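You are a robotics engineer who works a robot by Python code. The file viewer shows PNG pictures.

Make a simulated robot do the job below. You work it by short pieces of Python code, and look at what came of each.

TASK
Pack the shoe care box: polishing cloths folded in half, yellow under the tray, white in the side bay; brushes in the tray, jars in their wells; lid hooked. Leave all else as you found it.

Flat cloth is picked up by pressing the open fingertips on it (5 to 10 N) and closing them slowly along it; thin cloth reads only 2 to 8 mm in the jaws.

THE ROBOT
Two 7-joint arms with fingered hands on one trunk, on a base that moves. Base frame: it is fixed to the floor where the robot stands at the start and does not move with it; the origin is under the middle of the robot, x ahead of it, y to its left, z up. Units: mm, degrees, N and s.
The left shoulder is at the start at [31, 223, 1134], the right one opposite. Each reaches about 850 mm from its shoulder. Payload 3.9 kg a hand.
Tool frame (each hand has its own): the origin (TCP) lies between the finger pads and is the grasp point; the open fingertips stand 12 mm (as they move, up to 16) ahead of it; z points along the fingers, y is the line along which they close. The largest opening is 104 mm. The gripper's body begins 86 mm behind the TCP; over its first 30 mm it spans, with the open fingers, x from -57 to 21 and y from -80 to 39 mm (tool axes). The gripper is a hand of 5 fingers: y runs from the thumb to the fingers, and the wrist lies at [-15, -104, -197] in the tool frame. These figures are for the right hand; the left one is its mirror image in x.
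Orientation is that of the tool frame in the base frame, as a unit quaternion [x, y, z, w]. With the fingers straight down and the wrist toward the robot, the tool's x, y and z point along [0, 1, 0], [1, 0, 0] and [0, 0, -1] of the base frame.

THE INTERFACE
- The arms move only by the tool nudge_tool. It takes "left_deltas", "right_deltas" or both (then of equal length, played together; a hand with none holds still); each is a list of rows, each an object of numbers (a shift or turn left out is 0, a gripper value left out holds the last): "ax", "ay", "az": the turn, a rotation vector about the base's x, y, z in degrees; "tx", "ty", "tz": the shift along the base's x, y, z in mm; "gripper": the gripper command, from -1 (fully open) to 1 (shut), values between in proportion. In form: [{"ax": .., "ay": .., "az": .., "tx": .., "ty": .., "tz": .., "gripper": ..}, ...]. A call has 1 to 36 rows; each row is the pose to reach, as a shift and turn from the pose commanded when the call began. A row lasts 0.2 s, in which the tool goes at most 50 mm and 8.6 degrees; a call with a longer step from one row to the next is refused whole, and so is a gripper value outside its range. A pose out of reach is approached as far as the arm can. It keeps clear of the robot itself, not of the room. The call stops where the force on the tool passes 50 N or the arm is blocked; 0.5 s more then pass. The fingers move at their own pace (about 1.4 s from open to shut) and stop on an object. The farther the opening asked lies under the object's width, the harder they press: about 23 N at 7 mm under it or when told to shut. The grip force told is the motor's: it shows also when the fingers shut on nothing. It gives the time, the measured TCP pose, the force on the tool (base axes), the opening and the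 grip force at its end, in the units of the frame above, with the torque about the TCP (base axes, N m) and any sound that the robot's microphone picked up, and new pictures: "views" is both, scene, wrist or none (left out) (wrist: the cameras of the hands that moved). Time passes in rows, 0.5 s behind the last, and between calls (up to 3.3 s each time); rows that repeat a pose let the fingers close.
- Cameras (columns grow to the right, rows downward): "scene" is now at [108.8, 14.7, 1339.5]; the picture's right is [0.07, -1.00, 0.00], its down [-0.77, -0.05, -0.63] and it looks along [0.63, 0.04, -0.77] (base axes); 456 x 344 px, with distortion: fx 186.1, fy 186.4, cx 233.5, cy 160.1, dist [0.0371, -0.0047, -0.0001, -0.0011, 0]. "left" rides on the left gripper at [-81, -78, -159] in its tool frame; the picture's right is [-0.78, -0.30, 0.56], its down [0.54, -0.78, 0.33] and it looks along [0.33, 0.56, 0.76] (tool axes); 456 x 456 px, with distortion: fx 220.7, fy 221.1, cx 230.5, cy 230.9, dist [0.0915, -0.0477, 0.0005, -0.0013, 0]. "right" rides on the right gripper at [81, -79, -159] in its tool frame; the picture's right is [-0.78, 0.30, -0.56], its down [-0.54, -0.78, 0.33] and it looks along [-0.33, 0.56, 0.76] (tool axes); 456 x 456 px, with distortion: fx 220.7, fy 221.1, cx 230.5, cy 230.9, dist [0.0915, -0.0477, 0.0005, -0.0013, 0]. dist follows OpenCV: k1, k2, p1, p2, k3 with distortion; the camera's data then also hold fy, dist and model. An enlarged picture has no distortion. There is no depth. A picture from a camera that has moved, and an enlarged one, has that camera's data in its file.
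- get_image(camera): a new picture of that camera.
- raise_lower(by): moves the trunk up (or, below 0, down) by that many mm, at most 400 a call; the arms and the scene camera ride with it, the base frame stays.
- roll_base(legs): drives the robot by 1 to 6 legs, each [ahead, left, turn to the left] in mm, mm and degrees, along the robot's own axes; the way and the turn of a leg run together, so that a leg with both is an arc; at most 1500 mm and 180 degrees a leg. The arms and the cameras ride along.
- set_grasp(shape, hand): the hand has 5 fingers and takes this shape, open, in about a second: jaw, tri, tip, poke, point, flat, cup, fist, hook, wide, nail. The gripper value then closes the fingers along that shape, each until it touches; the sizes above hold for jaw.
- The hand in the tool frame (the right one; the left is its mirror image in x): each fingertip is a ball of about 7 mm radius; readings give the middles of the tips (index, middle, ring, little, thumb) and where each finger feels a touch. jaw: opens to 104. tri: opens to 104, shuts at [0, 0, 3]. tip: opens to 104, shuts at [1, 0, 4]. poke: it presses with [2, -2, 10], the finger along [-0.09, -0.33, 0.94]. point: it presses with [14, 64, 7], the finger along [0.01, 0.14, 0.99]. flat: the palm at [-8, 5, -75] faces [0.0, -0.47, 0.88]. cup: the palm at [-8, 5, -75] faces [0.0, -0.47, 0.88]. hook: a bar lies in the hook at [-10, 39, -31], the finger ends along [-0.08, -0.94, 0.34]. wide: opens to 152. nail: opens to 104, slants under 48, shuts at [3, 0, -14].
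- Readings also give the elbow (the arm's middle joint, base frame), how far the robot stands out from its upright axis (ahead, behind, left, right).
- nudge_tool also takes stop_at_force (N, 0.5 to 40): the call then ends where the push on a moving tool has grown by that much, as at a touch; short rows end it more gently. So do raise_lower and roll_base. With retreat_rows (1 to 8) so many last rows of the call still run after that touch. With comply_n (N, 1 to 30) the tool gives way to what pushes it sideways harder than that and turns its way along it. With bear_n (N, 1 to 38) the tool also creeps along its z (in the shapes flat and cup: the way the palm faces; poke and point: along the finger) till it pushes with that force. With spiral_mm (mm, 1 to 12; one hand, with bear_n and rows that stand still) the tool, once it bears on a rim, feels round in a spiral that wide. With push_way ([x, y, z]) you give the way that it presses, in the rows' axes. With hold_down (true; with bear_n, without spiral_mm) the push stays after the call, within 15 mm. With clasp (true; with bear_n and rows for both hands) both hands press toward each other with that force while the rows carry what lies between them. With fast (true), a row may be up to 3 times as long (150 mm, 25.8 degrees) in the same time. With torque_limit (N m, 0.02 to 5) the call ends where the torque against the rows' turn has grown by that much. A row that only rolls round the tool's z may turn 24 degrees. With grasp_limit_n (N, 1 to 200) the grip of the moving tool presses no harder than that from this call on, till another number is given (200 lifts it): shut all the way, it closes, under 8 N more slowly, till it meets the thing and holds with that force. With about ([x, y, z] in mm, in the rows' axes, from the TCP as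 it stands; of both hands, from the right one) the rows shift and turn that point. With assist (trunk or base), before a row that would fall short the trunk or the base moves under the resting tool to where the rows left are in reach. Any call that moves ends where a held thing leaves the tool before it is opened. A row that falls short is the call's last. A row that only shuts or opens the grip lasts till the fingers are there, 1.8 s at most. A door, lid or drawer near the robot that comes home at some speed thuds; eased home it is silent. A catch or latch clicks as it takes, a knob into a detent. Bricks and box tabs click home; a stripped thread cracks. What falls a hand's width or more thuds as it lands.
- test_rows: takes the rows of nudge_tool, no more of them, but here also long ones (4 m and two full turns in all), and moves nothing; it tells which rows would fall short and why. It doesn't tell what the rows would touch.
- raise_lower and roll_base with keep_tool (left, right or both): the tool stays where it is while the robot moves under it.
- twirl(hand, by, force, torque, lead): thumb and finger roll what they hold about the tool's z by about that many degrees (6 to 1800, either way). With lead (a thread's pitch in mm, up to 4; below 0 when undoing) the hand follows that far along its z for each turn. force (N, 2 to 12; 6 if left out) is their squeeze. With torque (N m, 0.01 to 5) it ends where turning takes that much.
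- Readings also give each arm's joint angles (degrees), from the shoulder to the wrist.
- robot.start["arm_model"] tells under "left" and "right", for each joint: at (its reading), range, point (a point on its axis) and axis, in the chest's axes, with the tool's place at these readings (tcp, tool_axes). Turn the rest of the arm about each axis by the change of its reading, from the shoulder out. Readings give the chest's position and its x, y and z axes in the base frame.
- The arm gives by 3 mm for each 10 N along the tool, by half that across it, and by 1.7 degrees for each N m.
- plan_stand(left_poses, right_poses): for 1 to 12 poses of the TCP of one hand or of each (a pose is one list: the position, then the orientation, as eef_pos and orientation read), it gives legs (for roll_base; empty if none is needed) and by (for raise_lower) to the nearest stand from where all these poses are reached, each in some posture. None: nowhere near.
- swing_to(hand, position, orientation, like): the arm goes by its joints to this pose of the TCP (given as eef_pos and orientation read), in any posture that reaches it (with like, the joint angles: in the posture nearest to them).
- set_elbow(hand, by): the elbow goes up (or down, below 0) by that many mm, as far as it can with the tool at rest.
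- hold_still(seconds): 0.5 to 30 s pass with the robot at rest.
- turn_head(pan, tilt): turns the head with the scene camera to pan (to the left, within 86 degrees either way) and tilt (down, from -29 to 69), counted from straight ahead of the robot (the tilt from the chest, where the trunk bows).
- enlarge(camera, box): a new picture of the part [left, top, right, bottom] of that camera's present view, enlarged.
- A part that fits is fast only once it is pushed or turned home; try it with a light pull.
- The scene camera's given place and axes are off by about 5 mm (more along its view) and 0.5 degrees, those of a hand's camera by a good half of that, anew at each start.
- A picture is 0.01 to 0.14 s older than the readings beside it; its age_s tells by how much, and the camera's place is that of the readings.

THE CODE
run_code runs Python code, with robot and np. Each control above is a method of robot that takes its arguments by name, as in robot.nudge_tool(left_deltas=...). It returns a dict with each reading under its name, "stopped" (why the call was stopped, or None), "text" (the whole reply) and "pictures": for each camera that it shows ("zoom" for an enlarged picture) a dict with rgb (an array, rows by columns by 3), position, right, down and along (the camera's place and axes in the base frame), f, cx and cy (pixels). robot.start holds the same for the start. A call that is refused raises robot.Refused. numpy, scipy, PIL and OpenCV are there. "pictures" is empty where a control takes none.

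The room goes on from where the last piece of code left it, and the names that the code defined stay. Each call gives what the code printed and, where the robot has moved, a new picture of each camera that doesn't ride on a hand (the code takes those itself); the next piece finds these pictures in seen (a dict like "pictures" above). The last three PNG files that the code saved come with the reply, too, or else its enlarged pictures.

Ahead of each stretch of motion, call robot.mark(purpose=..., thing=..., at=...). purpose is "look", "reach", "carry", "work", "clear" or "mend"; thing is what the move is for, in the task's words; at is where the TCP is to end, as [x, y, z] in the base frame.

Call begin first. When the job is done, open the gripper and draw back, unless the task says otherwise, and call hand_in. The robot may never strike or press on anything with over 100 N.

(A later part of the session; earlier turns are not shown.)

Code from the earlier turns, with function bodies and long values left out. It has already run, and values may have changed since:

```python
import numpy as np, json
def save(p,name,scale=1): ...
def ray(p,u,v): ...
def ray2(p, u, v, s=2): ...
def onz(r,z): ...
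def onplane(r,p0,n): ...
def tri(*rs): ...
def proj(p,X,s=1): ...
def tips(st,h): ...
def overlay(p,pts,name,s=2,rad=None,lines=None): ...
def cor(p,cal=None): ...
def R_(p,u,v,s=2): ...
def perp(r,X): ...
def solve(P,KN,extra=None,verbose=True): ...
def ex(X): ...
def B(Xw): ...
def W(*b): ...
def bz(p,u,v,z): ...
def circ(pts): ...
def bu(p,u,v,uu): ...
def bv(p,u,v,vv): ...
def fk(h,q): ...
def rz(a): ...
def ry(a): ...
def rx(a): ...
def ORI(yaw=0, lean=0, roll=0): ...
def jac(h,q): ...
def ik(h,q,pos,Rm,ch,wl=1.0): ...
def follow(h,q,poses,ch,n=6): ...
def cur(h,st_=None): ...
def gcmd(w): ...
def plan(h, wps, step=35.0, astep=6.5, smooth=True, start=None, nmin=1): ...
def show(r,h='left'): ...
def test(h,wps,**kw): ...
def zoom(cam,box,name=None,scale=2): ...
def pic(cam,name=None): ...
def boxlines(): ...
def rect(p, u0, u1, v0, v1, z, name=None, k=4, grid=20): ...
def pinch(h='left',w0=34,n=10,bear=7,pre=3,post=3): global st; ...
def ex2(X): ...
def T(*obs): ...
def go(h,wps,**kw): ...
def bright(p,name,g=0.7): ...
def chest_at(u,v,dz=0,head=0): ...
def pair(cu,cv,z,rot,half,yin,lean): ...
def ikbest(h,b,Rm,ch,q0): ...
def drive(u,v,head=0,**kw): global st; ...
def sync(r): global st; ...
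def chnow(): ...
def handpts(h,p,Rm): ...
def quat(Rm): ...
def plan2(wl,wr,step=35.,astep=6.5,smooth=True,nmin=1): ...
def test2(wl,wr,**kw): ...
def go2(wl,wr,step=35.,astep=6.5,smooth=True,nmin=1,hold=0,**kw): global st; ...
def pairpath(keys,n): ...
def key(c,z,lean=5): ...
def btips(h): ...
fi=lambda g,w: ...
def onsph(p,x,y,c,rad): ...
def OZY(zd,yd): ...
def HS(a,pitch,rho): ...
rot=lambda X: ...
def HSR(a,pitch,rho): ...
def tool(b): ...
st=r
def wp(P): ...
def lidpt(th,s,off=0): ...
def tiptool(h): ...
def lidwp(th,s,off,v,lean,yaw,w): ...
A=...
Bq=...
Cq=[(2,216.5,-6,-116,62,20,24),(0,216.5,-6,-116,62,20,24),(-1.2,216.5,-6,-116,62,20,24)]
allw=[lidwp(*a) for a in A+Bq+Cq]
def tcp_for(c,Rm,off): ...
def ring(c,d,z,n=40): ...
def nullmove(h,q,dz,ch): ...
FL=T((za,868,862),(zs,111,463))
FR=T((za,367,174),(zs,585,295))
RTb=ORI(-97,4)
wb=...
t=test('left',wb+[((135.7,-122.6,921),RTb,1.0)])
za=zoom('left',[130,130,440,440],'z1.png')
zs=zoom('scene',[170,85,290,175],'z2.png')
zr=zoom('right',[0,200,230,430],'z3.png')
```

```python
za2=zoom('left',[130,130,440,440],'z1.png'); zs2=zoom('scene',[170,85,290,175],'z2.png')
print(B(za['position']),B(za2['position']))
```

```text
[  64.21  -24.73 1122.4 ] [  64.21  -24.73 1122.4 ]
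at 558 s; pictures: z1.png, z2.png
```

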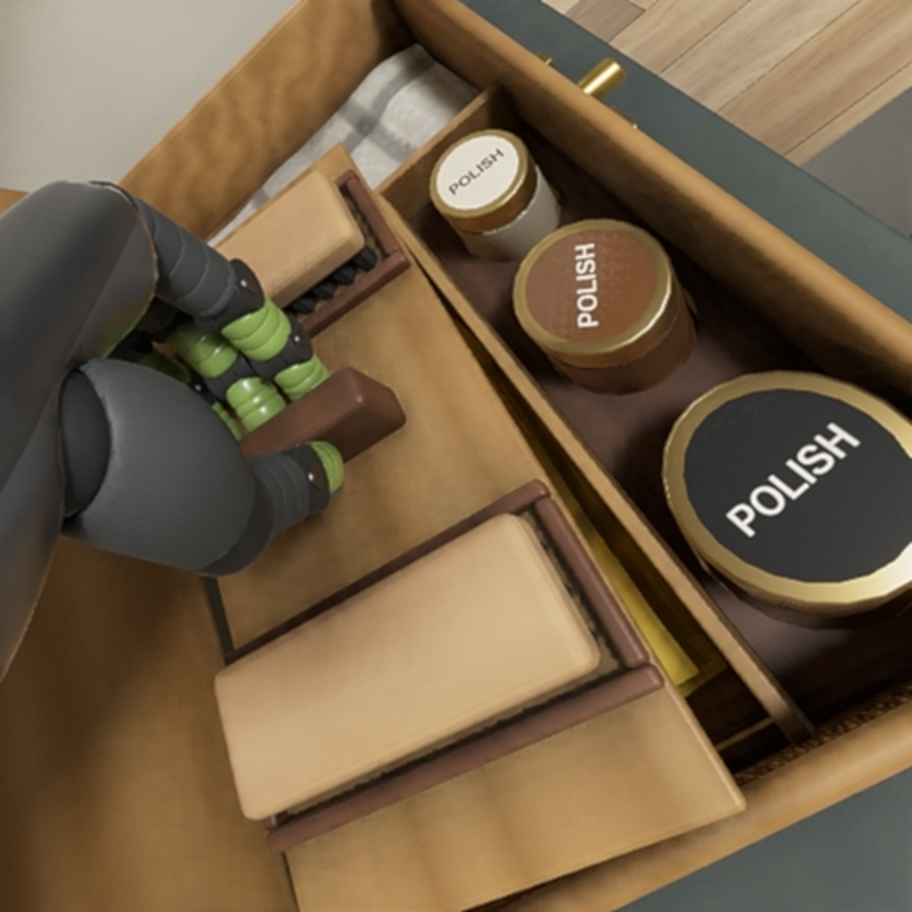

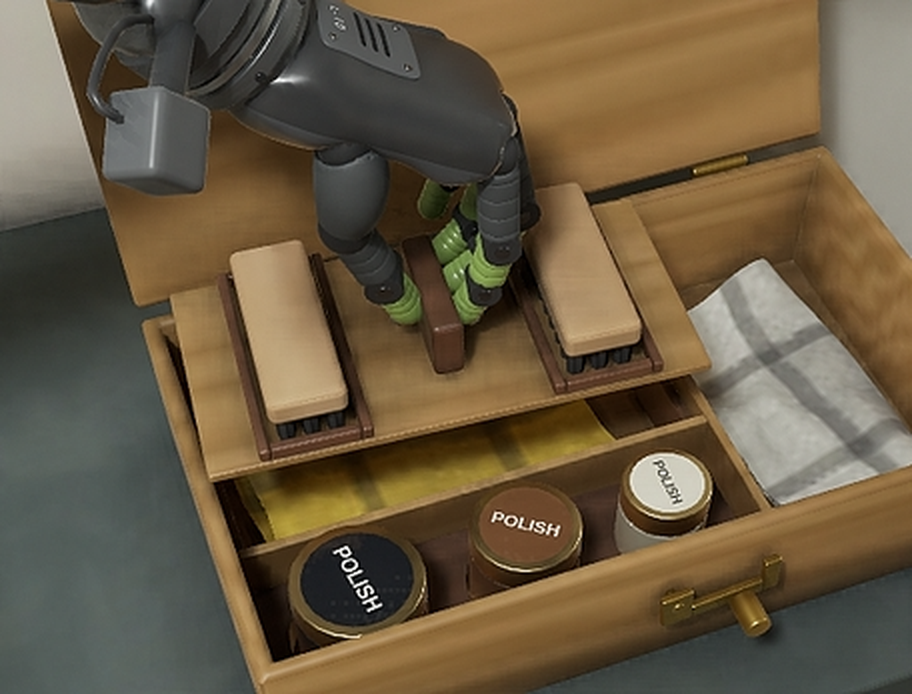

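```python
RTb=ORI(-92.4,3.8)
r=go('left',[((135.8,-123,963),RTb,1.0)],step=2,astep=1.2,hold=4); print(btips('left'))
za=zoom('left',[130,130,440,440],'z1.png'); zs=zoom('scene',[170,85,290,175],'z2.png'); zr=zoom('right',[0,290,180,455],'z3.png')
```

```text
left B [ 136.1 -122.4  963.6] z [-0.   -0.07 -1.  ] y [-0.05 -1.    0.07] F [-0.4 -0.6 -2. ] w 6.2 gf 20.1 elbow [  54.  271. 1225.] q [  96   30 -107   85  115  -38  -30] stop: None
    left_mean force: [-0.43, -0.12, -1.58]
    left_touch: [[-8.5, 6.0, 3.9], [11.6, 4.7, 3.5], [28.1, 5.2, 0.9], -, [1.0, -7.9, 3.0]]
    right_mean force: [-0.32, -0.22, -0.11]
    left joints allow a turn about the tool's z of: [90.0, -10.0]
    stops so far: 1
[[ 128. -132.  960.]
 [ 147. -133.  960.]
 [ 164. -134.  964.]
 [ 177. -131.  976.]
 [ 138. -110.  960.]]
at 560 s; pictures: scene, z1.png, z2.png, z3.png
```

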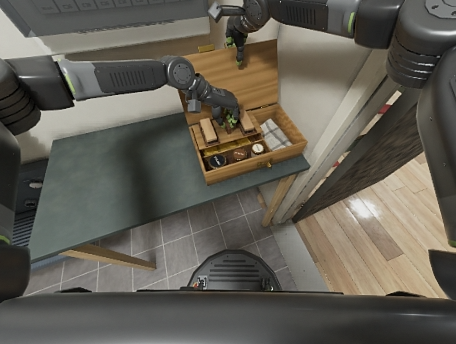

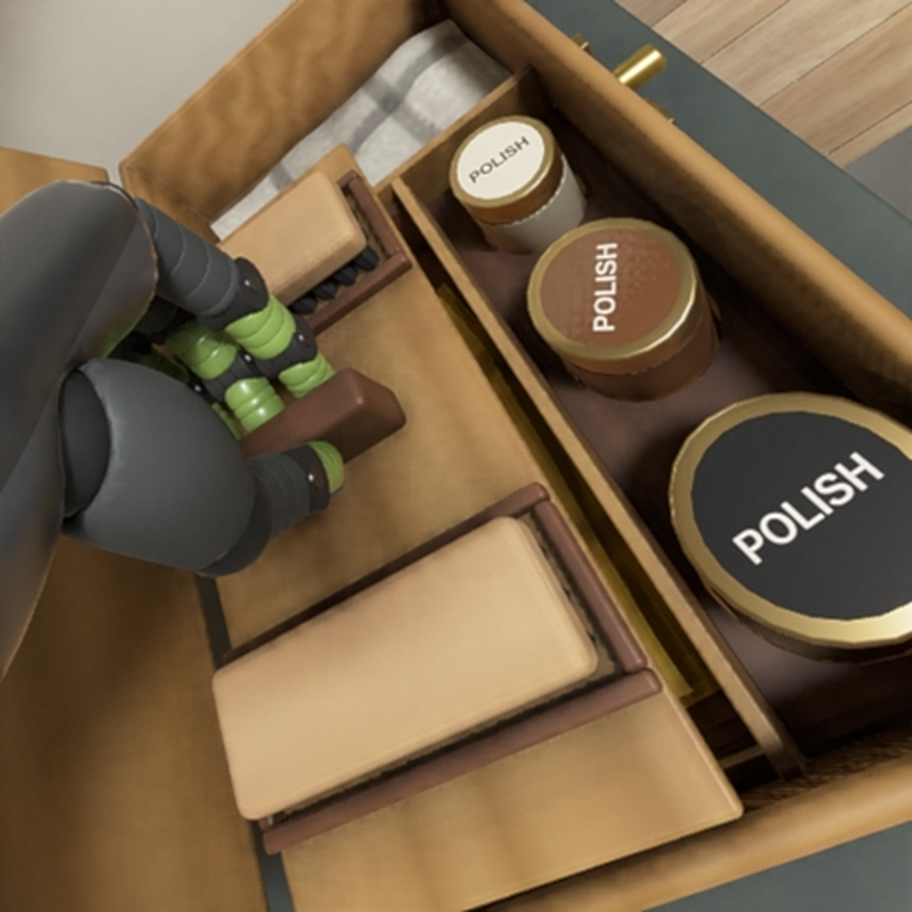

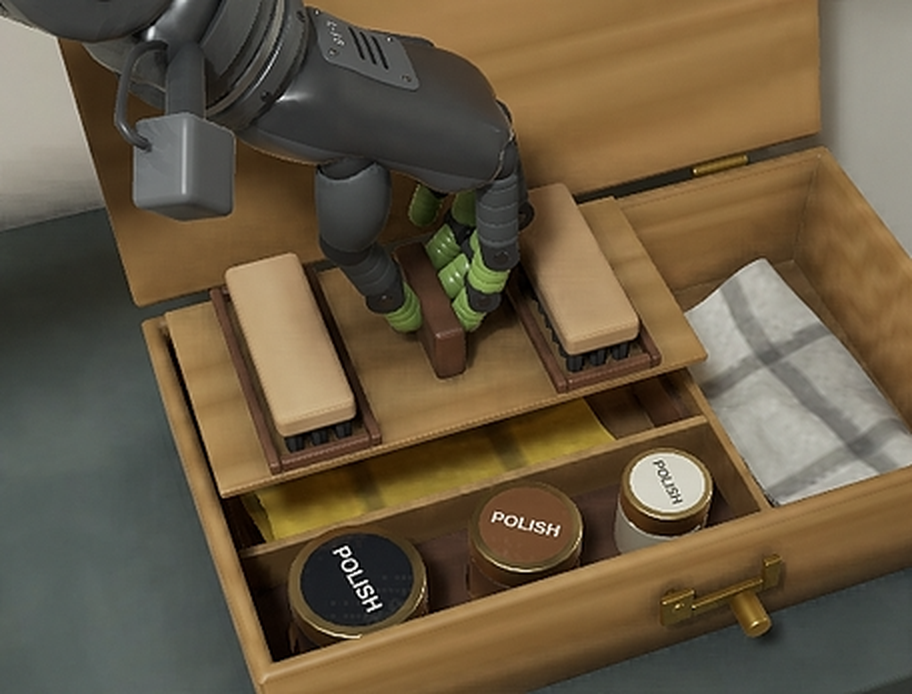

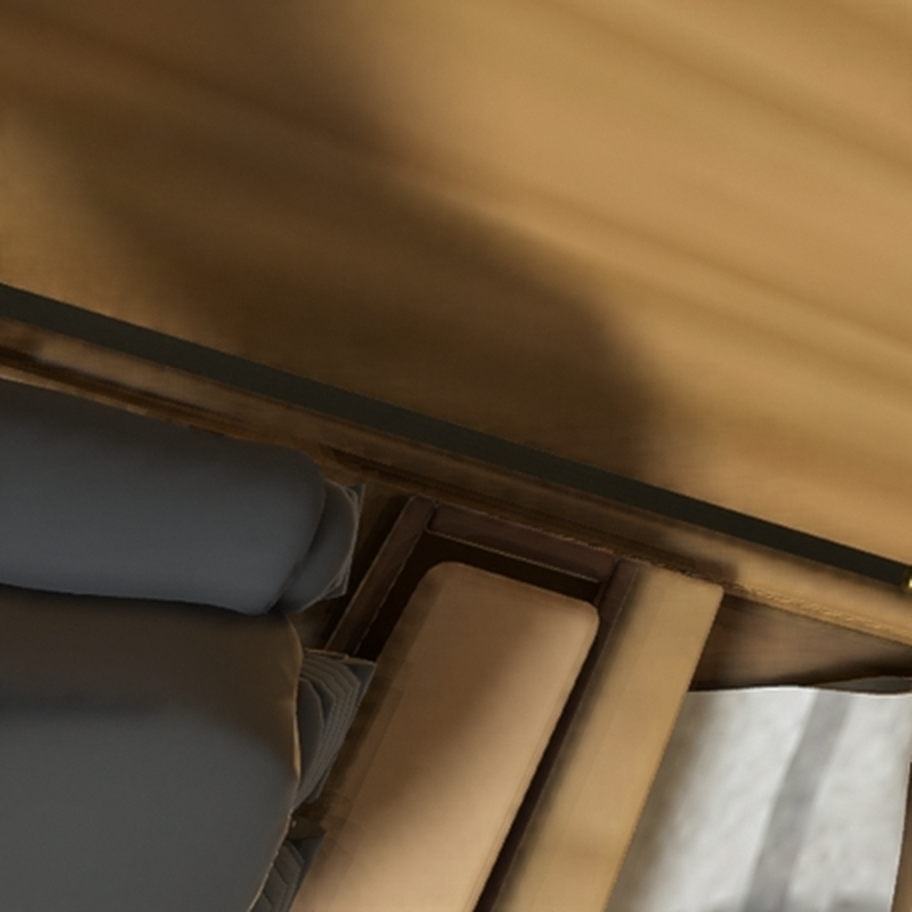

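```python
print('FL',T((za,742,812),(zs,223,495)),'FR',T((za,344,144),(zs,706,356)))
print('RR',T((zs,612,197),(zr,723,588)),'RL scene',bz(zs,165,314,939))
print('div rear edge (hand)',bz(za,391,184,903),bz(za,600,505,903),bz(za,780,775,903))
print('left rim inner (hand)',bz(za,750,815,928),bz(za,900,755,928),bz(za,560,897,928))
print('rear rim inner (right)',bz(zr,740,598,928),bz(zr,900,645,928),bz(zr,330,452,928))
```

```text
FL (array([ 89.2, -10.8, 933.2]), array([0.3, 0.3])) FR (array([  88.1, -230.9,  940.2]), array([0.3, 0.3]))
RR (array([ 197.1, -230.8,  940.7]), array([0., 0.])) RL scene [194.12 -10.15 939.  ]
div rear edge (hand) [  85.51 -233.42  903.  ] [ 83.82 -79.36 903.  ] [ 82.28 -11.69 903.  ]
left rim inner (hand) [ 88.91  -9.74 928.  ] [ 58.91 -10.81 928.  ] [133.78  -7.25 928.  ]
rear rim inner (right) [ 196.82 -240.19  928.  ] [ 197.15 -285.02  928.  ] [ 200.04 -142.63  928.  ]
at 560 s; pictures: none, as the robot has not moved
```

```python
RTb=ORI(-91.9,3.8)
r=go('left',[((134.2,-122.5,961),RTb,1.0),((134.2,-122.5,917),RTb,1.0)],step=3.5,stop_at_force=3); print(btips('left'))
za=zoom('left',[130,130,440,440],'z1.png'); zs=zoom('scene',[170,85,290,175],'z2.png'); zr=zoom('right',[0,290,180,455],'z3.png')
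```

```text
left B [ 135.5 -122.2  921.3] z [-0.   -0.07 -1.  ] y [-0.04 -1.    0.07] F [-1.  -0.4 -0.6] w 6.6 gf 19.7 elbow [  56.  266. 1204.] q [  92   29 -109   84  114  -34  -31] stop: stopped in row 14 (left hand): the force on the tool changed by as much as was asked; the commanded pose now lies on the row's line, as far along as the tool got
    left_touch: [[-5.1, 6.1, 3.8], [11.9, 5.0, 2.0], [27.5, 4.1, 0.6], -, [1.0, -8.0, 3.7]]
    left joints allow a turn about the tool's z of: [90.0, -10.0]
    stops so far: 1
    stopped in row 14 (left hand): the force on the tool changed by as much as was asked; the commanded pose now lies on the row's line, as far along as the tool got
[[ 130. -132.  918.]
 [ 147. -132.  917.]
 [ 164. -133.  921.]
 [ 177. -130.  934.]
 [ 137. -109.  918.]]
at 564 s; pictures: scene, z1.png, z2.png, z3.png
```

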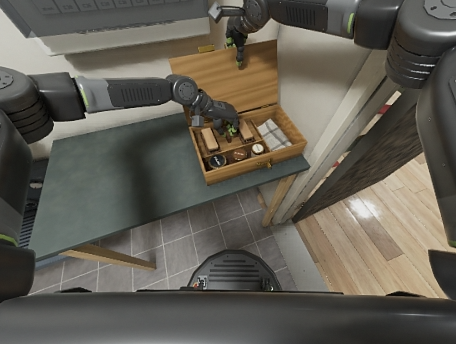

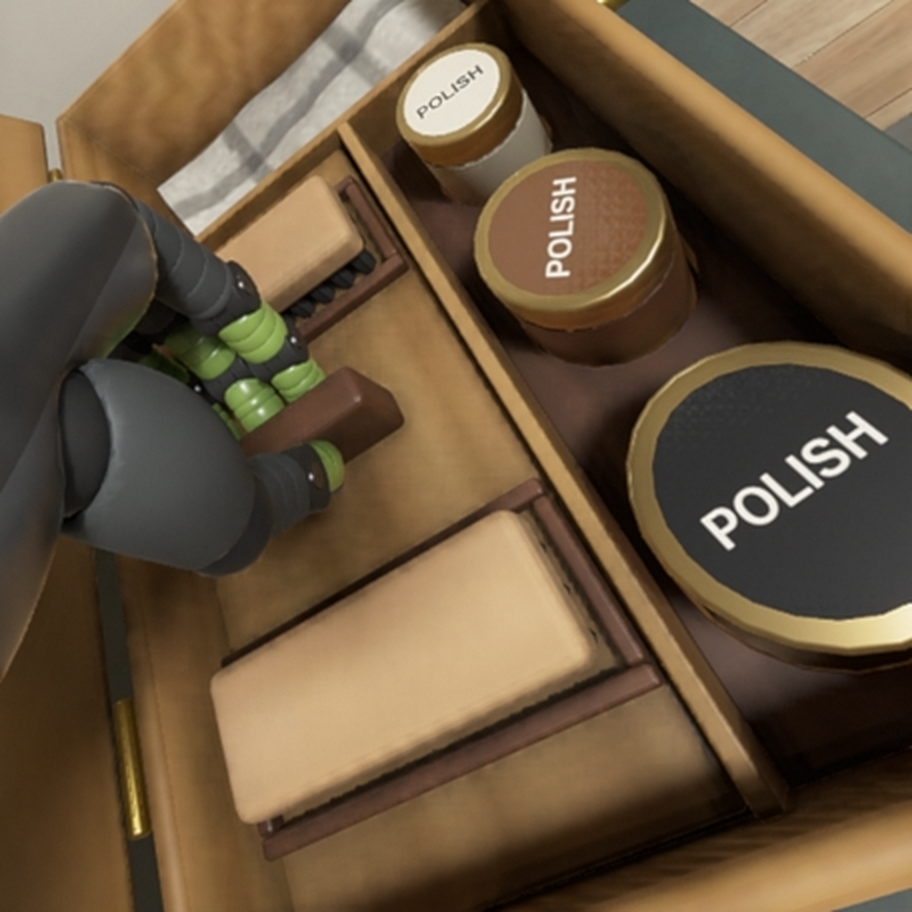

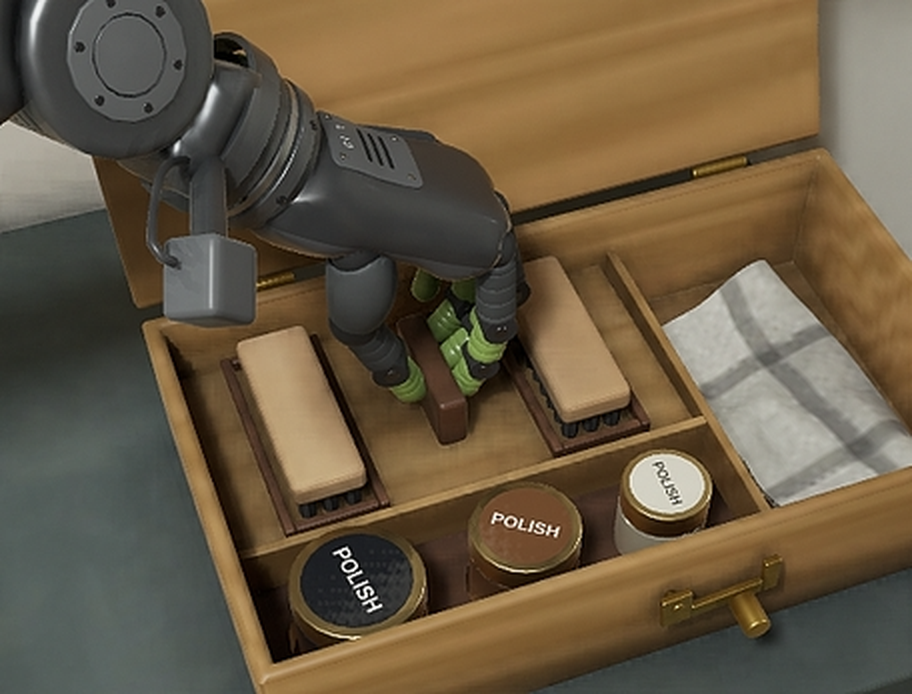

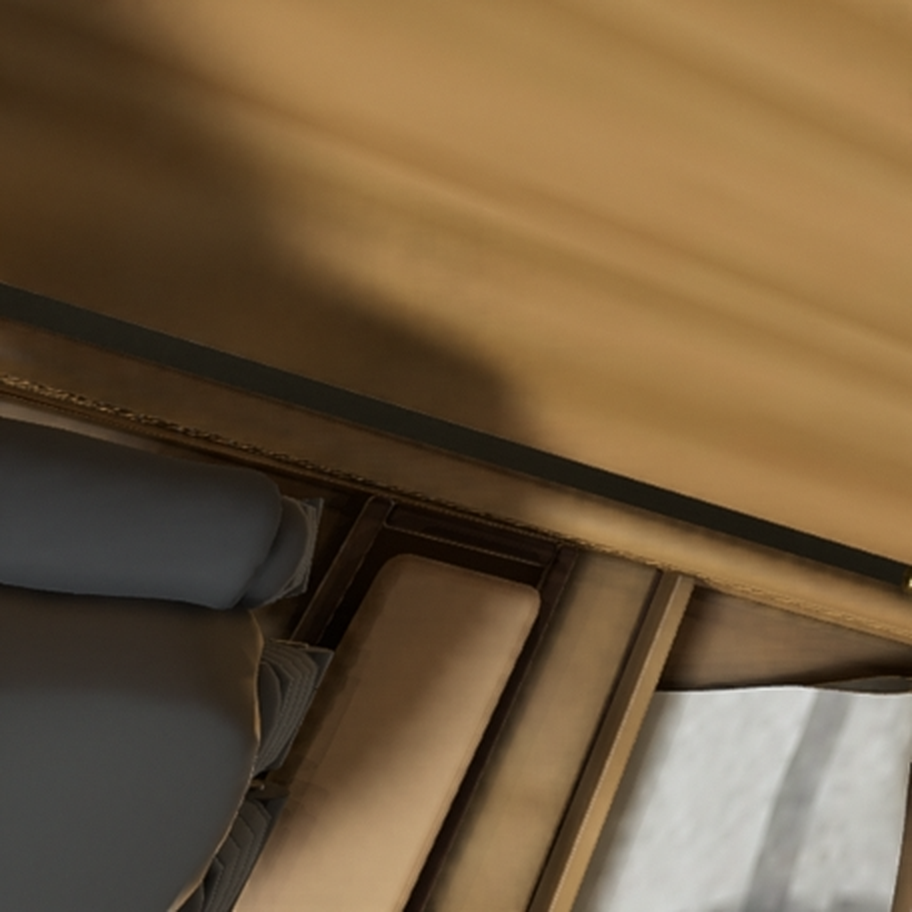

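```python
robot.mark(purpose='clear',thing='tray in the box',at=[float(x) for x in W(110,90,1010)])
p=B(cur('left',st)[0])
r=go('left',[((p[0],p[1],p[2]+0.5),RTb,gcmd(28))],nmin=1,hold=2)
w=[((p[0],p[1],945),RTb,gcmd(28)),((130,-95,975),ORI(-86,5),gcmd(34)),((115,30,1000),ORI(-66,9),gcmd(50)),((110,90,1010),ORI(-55,10),gcmd(60))]
t=test('left',w)
follow('left',st['left_joint angles'],[('a',x[0],x[1]) for x in w],chnow());
if 'every row' in t['text'] and r['left_grip_width']>20:
    r=go('left',w,step=26)
za=zoom('left',[220,70,440,290],'z1.png'); zs=zoom('scene',[180,95,310,190],'z2.png')
```

```text
left B [ 135.8 -121.7  921.5] z [-0.   -0.07 -1.  ] y [-0.03 -1.    0.07] F [ 0.1 -1.1  0.5] w 23.9 gf 0.1 elbow [  57.  267. 1205.] q [  92   29 -109   84  113  -34  -30] stop: None
    left_mean force: [-0.34, -0.48, 0.27]
    right_mean force: [-0.25, 0.27, -0.16]
    left joints allow a turn about the tool's z of: [90.0, -10.0]
    stops so far: 1
8 rows: ['every row is in reach', 'left fingertips at the last pose, as now bent (base frame): [[535.0, 366.0, 1008.0], [548.0, 377.0, 1008.0], [558.0, 388.0, 1012.0], [568.0, 399.0, 1024.0], [512.0, 402.0, 1002.0]]']
a          err   0.0 q [  95   31 -109   88  113  -35  -28] elbow [  52.  271. 1222.] wrist [ 145.   -4. 1136.]
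a          err   0.0 q [ 102   37 -113   97  108  -31  -16] elbow [  43.  305. 1252.] wrist [ 127.   27. 1164.]
a          err   0.0 q [ 114   61 -123  121   77  -29   21] elbow [ -24.  433. 1264.] wrist [  65.  155. 1180.]
a          err   0.0 q [ 117   74 -123  129   68  -36   31] elbow [ -73.  484. 1243.] wrist [  35.  206. 1187.]
left B [ 109.6   90.2 1008.3] z [ 0.1  -0.14 -0.98] y [ 0.56 -0.81  0.17] F [ 0.3 -0.5 -0.5] w 59.4 gf 0.1 elbow [ -70.  490. 1241.] q [ 116   73 -123  128   68  -35   30] stop: None
    left joints allow a turn about the tool's z of: [10.0, -130.0]
    stops so far: 1
at 568 s; pictures: scene, z1.png, z2.png
```

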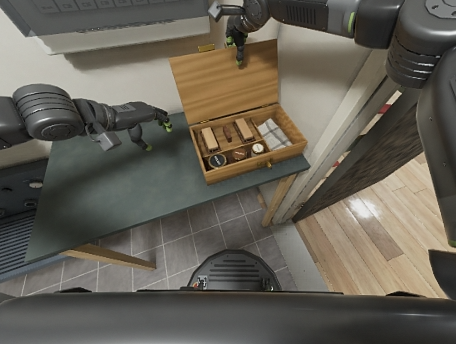

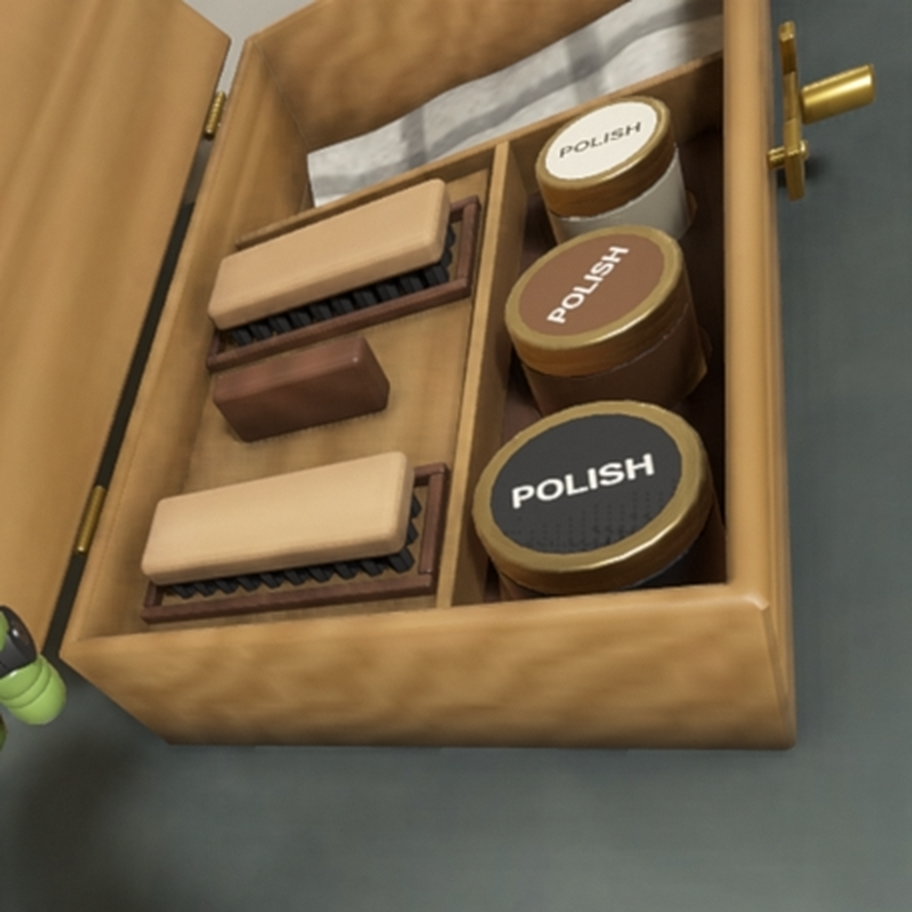

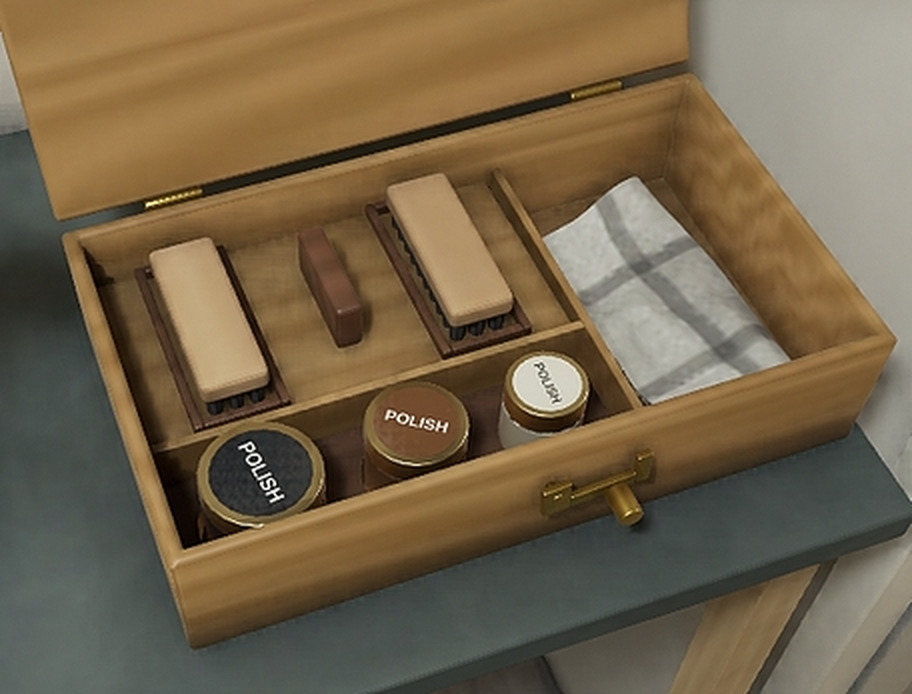

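```python
print(A);print(Bq);print(Cq)
print(cur('right',st))
for w in allw: print(np.round(w[0],1), w[2])
```

```text
[(108, 169, -15, -204, 20, 0, 33), (100, 172, -16, -204, 20, 0, 30), (92, 176, -15, -204, 21, 0, 28), (85, 180, -14, -204, 23, 0, 26), (77, 183, -12, -200, 26, 0, 24), (70, 186, -10, -192, 30, 2, 24), (62, 188, -10, -175, 34, 5, 24), (55, 190, -10, -155, 38, 9, 24), (47, 191, -10, -132, 43, 13, 24), (40, 192, -10, -118, 47, 17, 24)]
[(32, 199, -9.7, -116, 51, 20, 24), (25, 208, -8, -116, 55, 20, 24), (18, 214, -6, -116, 58, 20, 24), (12, 216.5, -6, -116, 60, 20, 24), (6, 216.5, -6, -116, 61, 20, 24)]
[(2, 216.5, -6, -116, 62, 20, 24), (0, 216.5, -6, -116, 62, 20, 24), (-1.2, 216.5, -6, -116, 62, 20, 24)]
(array([ 734.9,  109.8, 1097.8]), array([[-0.09,  0.98,  0.18],
       [ 1.  ,  0.09,  0.02],
       [ 0.  ,  0.18, -0.98]]))
[ 265.1 -204.  1108.8] 0.32692307692307687
[ 239.8 -204.  1115.1] 0.3846153846153846
[ 215.7 -204.  1119.3] 0.42307692307692313
[ 193.6 -204.  1121.3] 0.46153846153846156
[ 168.9 -200.  1119.3] 0.5
[ 147.9 -191.4 1116.2] 0.5
[ 122.9 -173.7 1107.2] 0.5
[ 101.8 -152.8 1096.8] 0.5
[  79.9 -129.1 1081. ] 0.5
[  62.6 -114.6 1064.7] 0.5
[  41.  -112.4 1047. ] 0.5
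[  21.8 -112.8 1031.1] 0.5
[   7.4 -113.2 1011.3] 0.5
[  -0.8 -113.4  990.3] 0.5
[  -4.  -113.5  968. ] 0.5
[  -5.  -113.6  953. ] 0.5
[  -4.9 -113.6  945.4] 0.5
[  -4.7 -113.6  940.9] 0.5
at 568 s; pictures: none, as the robot has not moved
```

```python
p1=pic('scene','s.png'); p2=pic('right','r.png')
print(btips('right'))
print(lidpt(116,175,0),lidpt(116,165,0))
```

```text
[[ 325. -198. 1100.]
 [ 324. -215. 1099.]
 [ 324. -231. 1103.]
 [ 324. -247. 1116.]
 [ 258. -205. 1089.]]
[ 281.71 1089.79] [ 277.33 1080.8 ]
at 568 s; pictures: s.png, r.png
```

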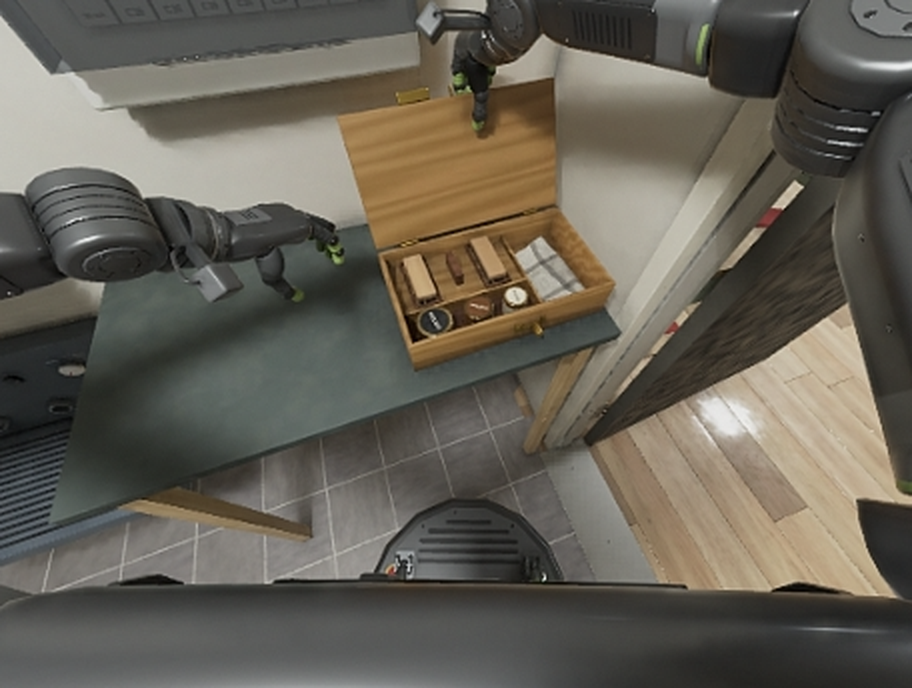

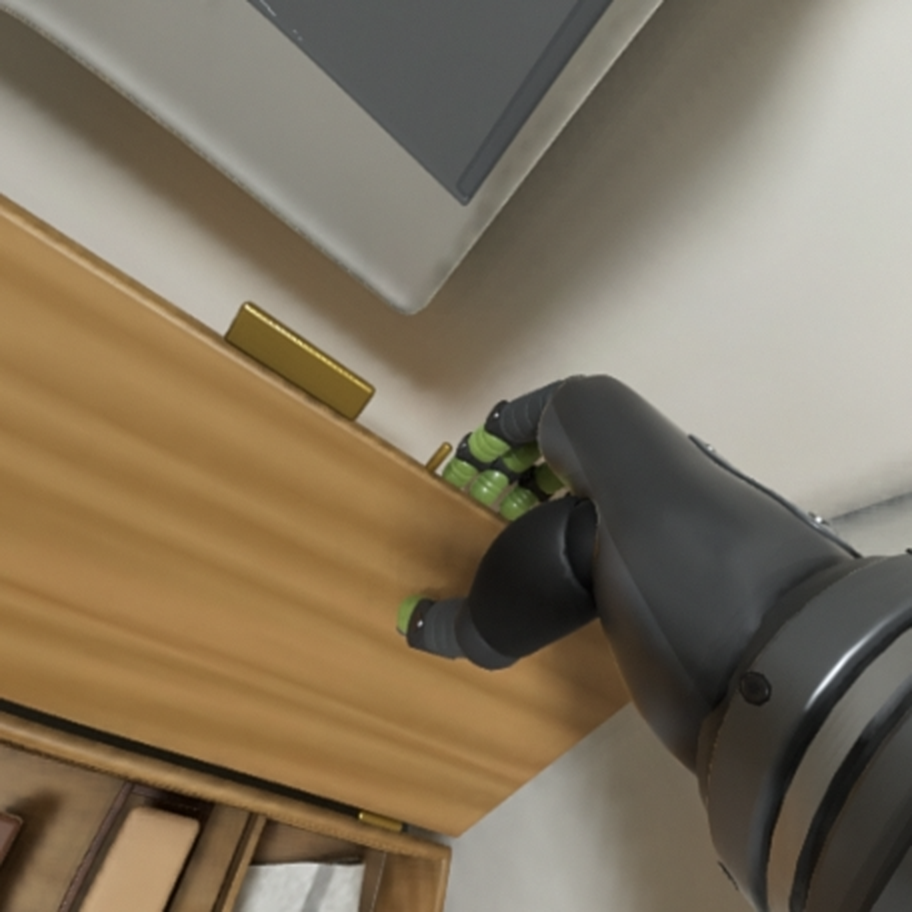

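```python
z=zoom('scene',[180,95,315,190],'z.png')
cage=((288,-204,1099),ORI(0,17),gcmd(40))
t=test('right',[cage]+allw[:len(A)],step=16); print(t['text'][:600])
t=test('right',[cage]+allw,step=16); print(t['text'][:600])
print(st['text'][:1500])
```

```text
19 rows: ['every row is in reach', 'right fingertips at the last pose, as now bent (base frame): [[519.0, 192.0, 1086.0], [526.0, 176.0, 1086.0], [530.0, 159.0, 1089.0], [529.0, 143.0, 1099.0], [479.0, 168.0, 1037.0]]']
every row is in reach
right fingertips at the last pose, as now bent (base frame): [[519.0, 192.0, 1086.0], [526.0, 176.0, 1086.0], [530.0, 159.0, 1089.0], [529.0, 143.0, 1099.0], [479.0, 168.0, 1037.0]]
28 rows: ['every row is in reach', 'right fingertips at the last pose, as now bent (base frame): [[446.0, 184.0, 968.0], [453.0, 169.0, 968.0], [457.0, 152.0, 970.0], [455.0, 135.0, 978.0], [419.0, 165.0, 909.0]]']
every row is in reach
right fingertips at the last pose, as now bent (base frame): [[446.0, 184.0, 968.0], [453.0, 169.0, 968.0], [457.0, 152.0, 970.0], [455.0, 135.0, 978.0], [419.0, 165.0, 909.0]]
time: 567.5
left_eef_pos: [525.5, 385.3, 1008.3]
left_orientation: [0.935, 0.345, 0.03, 0.082]
left_contact_force: [0.4, -0.5, -0.5]
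left_ft_torque: [-0.05, -0.02, 0.01]
left_grip_width: 59.4
left_grasp_force: 0.1
left_shape: jaw
left_fingertips: [[-6.0, 36.9, 3.3], [10.4, 36.9, 4.2], [28.4, 37.9, 0.1], [42.2, 40.4, -11.9], [0.4, -37.8, 2.8]]
left_joint angles: [116.3, 73.3, -122.8, 127.6, 68.2, -35.3, 30.4]
left_elbow: [308.2, 765.7, 1240.8]
right_eef_pos: [734.9, 109.8, 1097.8]
right_orientation: [0.671, 0.736, 0.066, 0.06]
right_contact_force: [1.4, 0.1, 0.0]
right_ft_torque: [-0.04, 0.04, 0.0]
right_grip_width: 50.2
right_grasp_force: 0.1
right_shape: jaw
right_fingertips: [[5.9, 33.6, 4.1], [-10.8, 32.7, 4.5], [-27.1, 33.5, 0.8], [-42.6, 35.9, -11.9], [-0.6, -34.5, 3.1]]
right_joint angles: [110.4, 5.6, -118.4, 52.9, 97.4, -39.0, 33.2]
right_elbow: [320.0, -33.0, 1302.7]
left joints allow a turn about the tool's z of: [10.0, -130.0]
trunk travel left (down, up): [-321.0, 70.0]
robot x, y, heading: [61.0, 279.5, -14.4]
stands out: [758.0, 355.0, 606.0, 317.0]
chest position: [37.7, 285.7, 1206.0]
chest axes: [[0.9676, -0.2517, -0.0211], [0.2518, 0.9678, -0.0006], [0.0206, -0.0047, 0.9998]]
head pan, tilt: [0.0, 54.9]
stops so far: 1
at 568 s; pictures: scene, z.png
```

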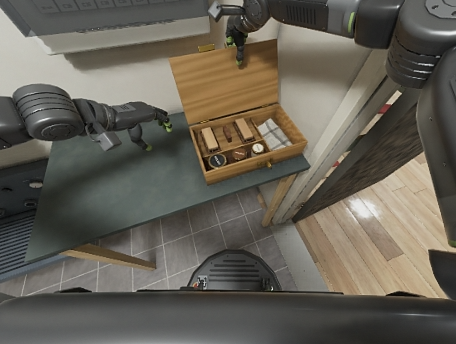

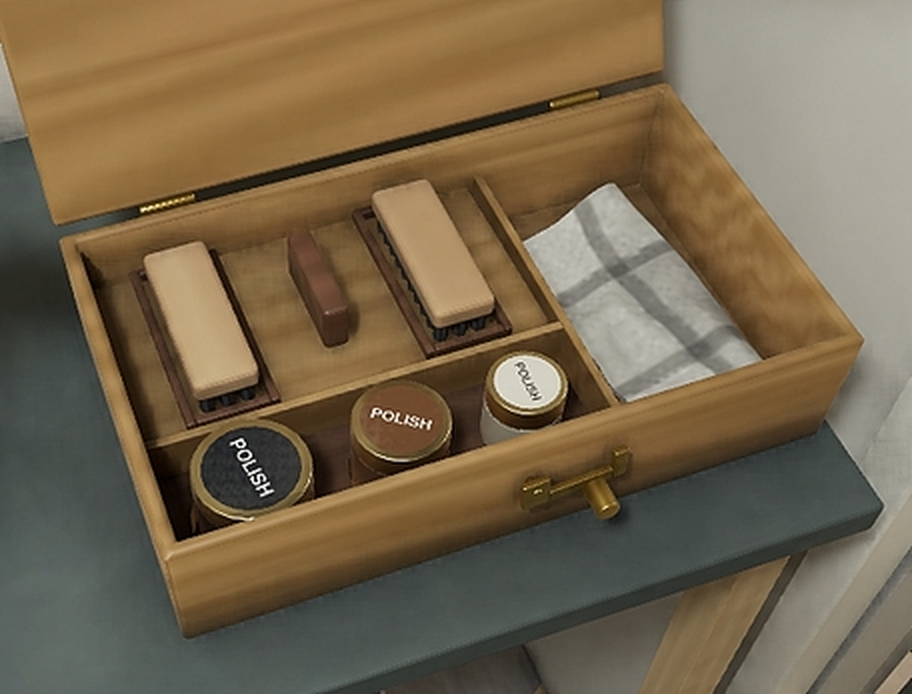

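```python
print(btips('left'))
robot.mark(purpose='work',thing='lid',at=[float(x) for x in W(allw[-1][0])])
r=go('right',[cage]+allw[:len(A)],step=16)
p2=pic('right','r.png'); p1=pic('scene','s.png')
```

```text
[[ 126.   57. 1011.]
 [ 139.   66. 1011.]
 [ 154.   76. 1015.]
 [ 166.   83. 1027.]
 [  89.  121.  999.]]
right B [  61.3 -113.4 1062.3] z [ 0.7   0.22 -0.68] y [0.65 0.2  0.74] F [-1.2  0.8 -1.7] w 24.8 gf 0.0 elbow [-247. -460. 1212.] q [  94   40 -113  131  -18  -55  107] stop: None
    right_touch: [-, -, -, -, [-0.6, -15.4, 3.0]]
    right joints allow a turn about the tool's z of: [100.0, -320.0]
    stops so far: 1
at 573 s; pictures: scene, r.png, s.png
```

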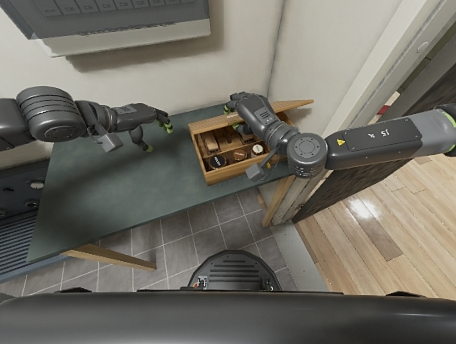

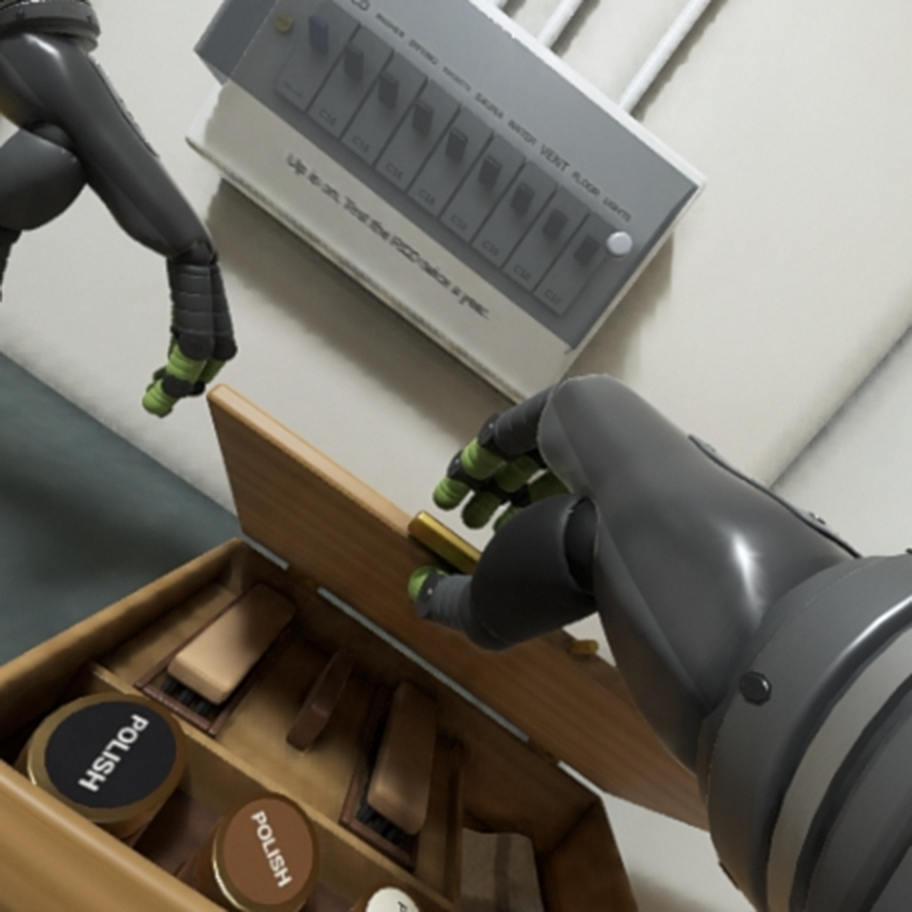

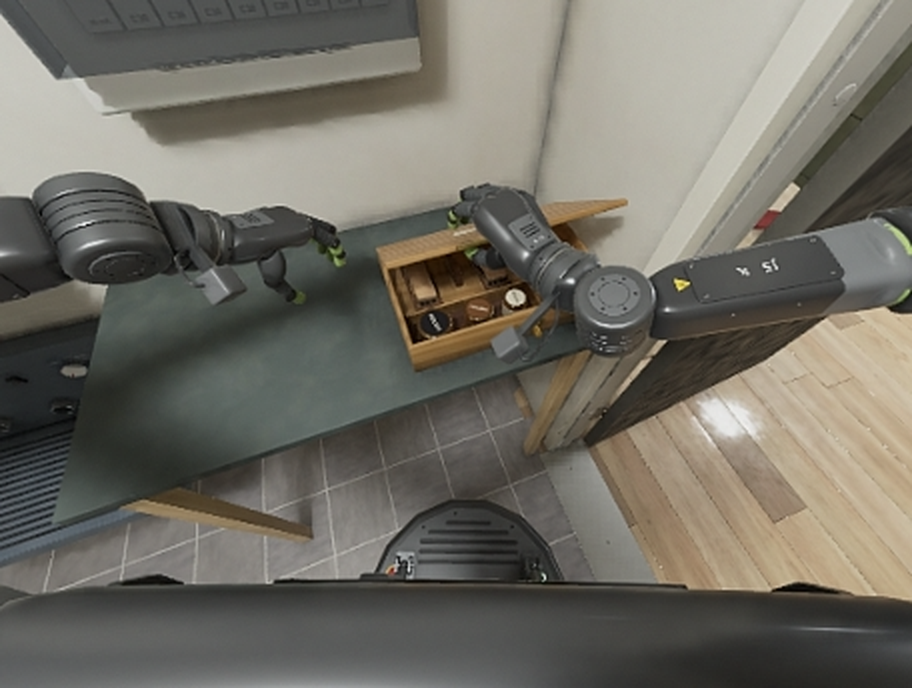

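```python
nA=len(A); nB=len(Bq)
r=go('right',allw[nA:nA+nB],step=13)
print(r['stopped'])
if not r['stopped']:
    r=go('right',allw[nA+nB:],step=4.5)
print(r['text'][:100]); print(btips('right'))
p2=pic('right','r.png'); p1=pic('scene','s.png')
```

```text
right B [  -4.2 -113.6  969.6] z [ 0.82  0.3  -0.48] y [0.45 0.16 0.88] F [-0.1  0.5 -1.6] w 26.7 gf 0.2 elbow [-293. -466. 1098.] q [  67   44 -119  126  -67  -62  121] stop: None
    right_touch: [-, -, -, -, [-0.5, -16.4, -1.8]]
    right joints allow a turn about the tool's z of: [140.0, -210.0]
    stops so far: 1
None
right B [  -5.5 -114.7  938.5] z [ 0.83  0.31 -0.47] y [0.44 0.16 0.88] F [ 0.2 -0.5  0.2] w 25.2 gf 0.0 elbow [-296. -458. 1080.] q [  63   43 -119  121  -73  -63  125] stop: None
    right joints allow a turn about the tool's z of: [160.0, -280.0]
    heard: thud
    stops so far: 1
time: 577.0
left_eef_pos: [523.6, 385.8, 1009.3]
left_orientation: [0.935, 0.345, 0.03, 0.082]
left_
[[   5. -104.  955.]
 [  10. -121.  954.]
 [  13. -137.  957.]
 [  10. -155.  964.]
 [ -12. -117.  919.]]
at 577 s; pictures: scene, r.png, s.png
```

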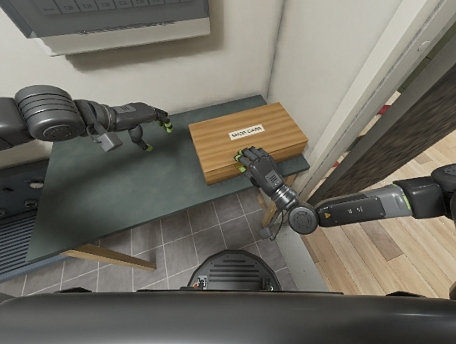

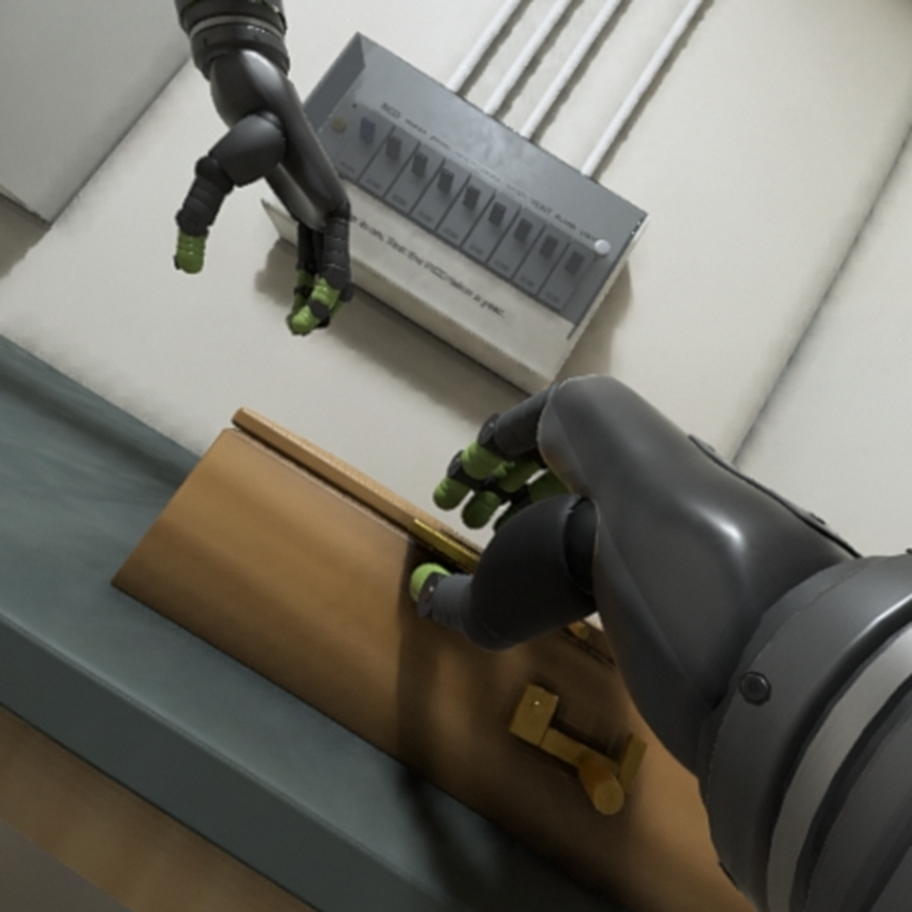

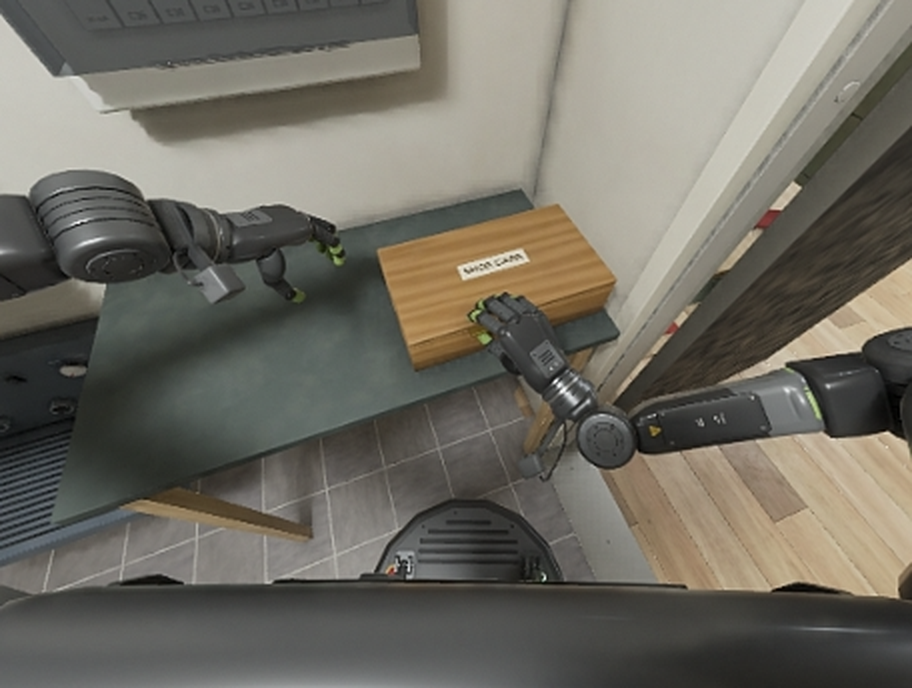

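```python
zA=zoom('right',[235,295,345,415],'z1.png'); zB=zoom('right',[90,190,200,300],'z2.png'); zS=zoom('scene',[180,95,315,190],'z3.png')
print(zA['rgb'].shape,zB['rgb'].shape, B(zA['position']))
```

```text
(456, 456, 3) (456, 456, 3) [-200.03  -98.11  943.3 ]
at 577 s; pictures: z1.png, z2.png, z3.png
```

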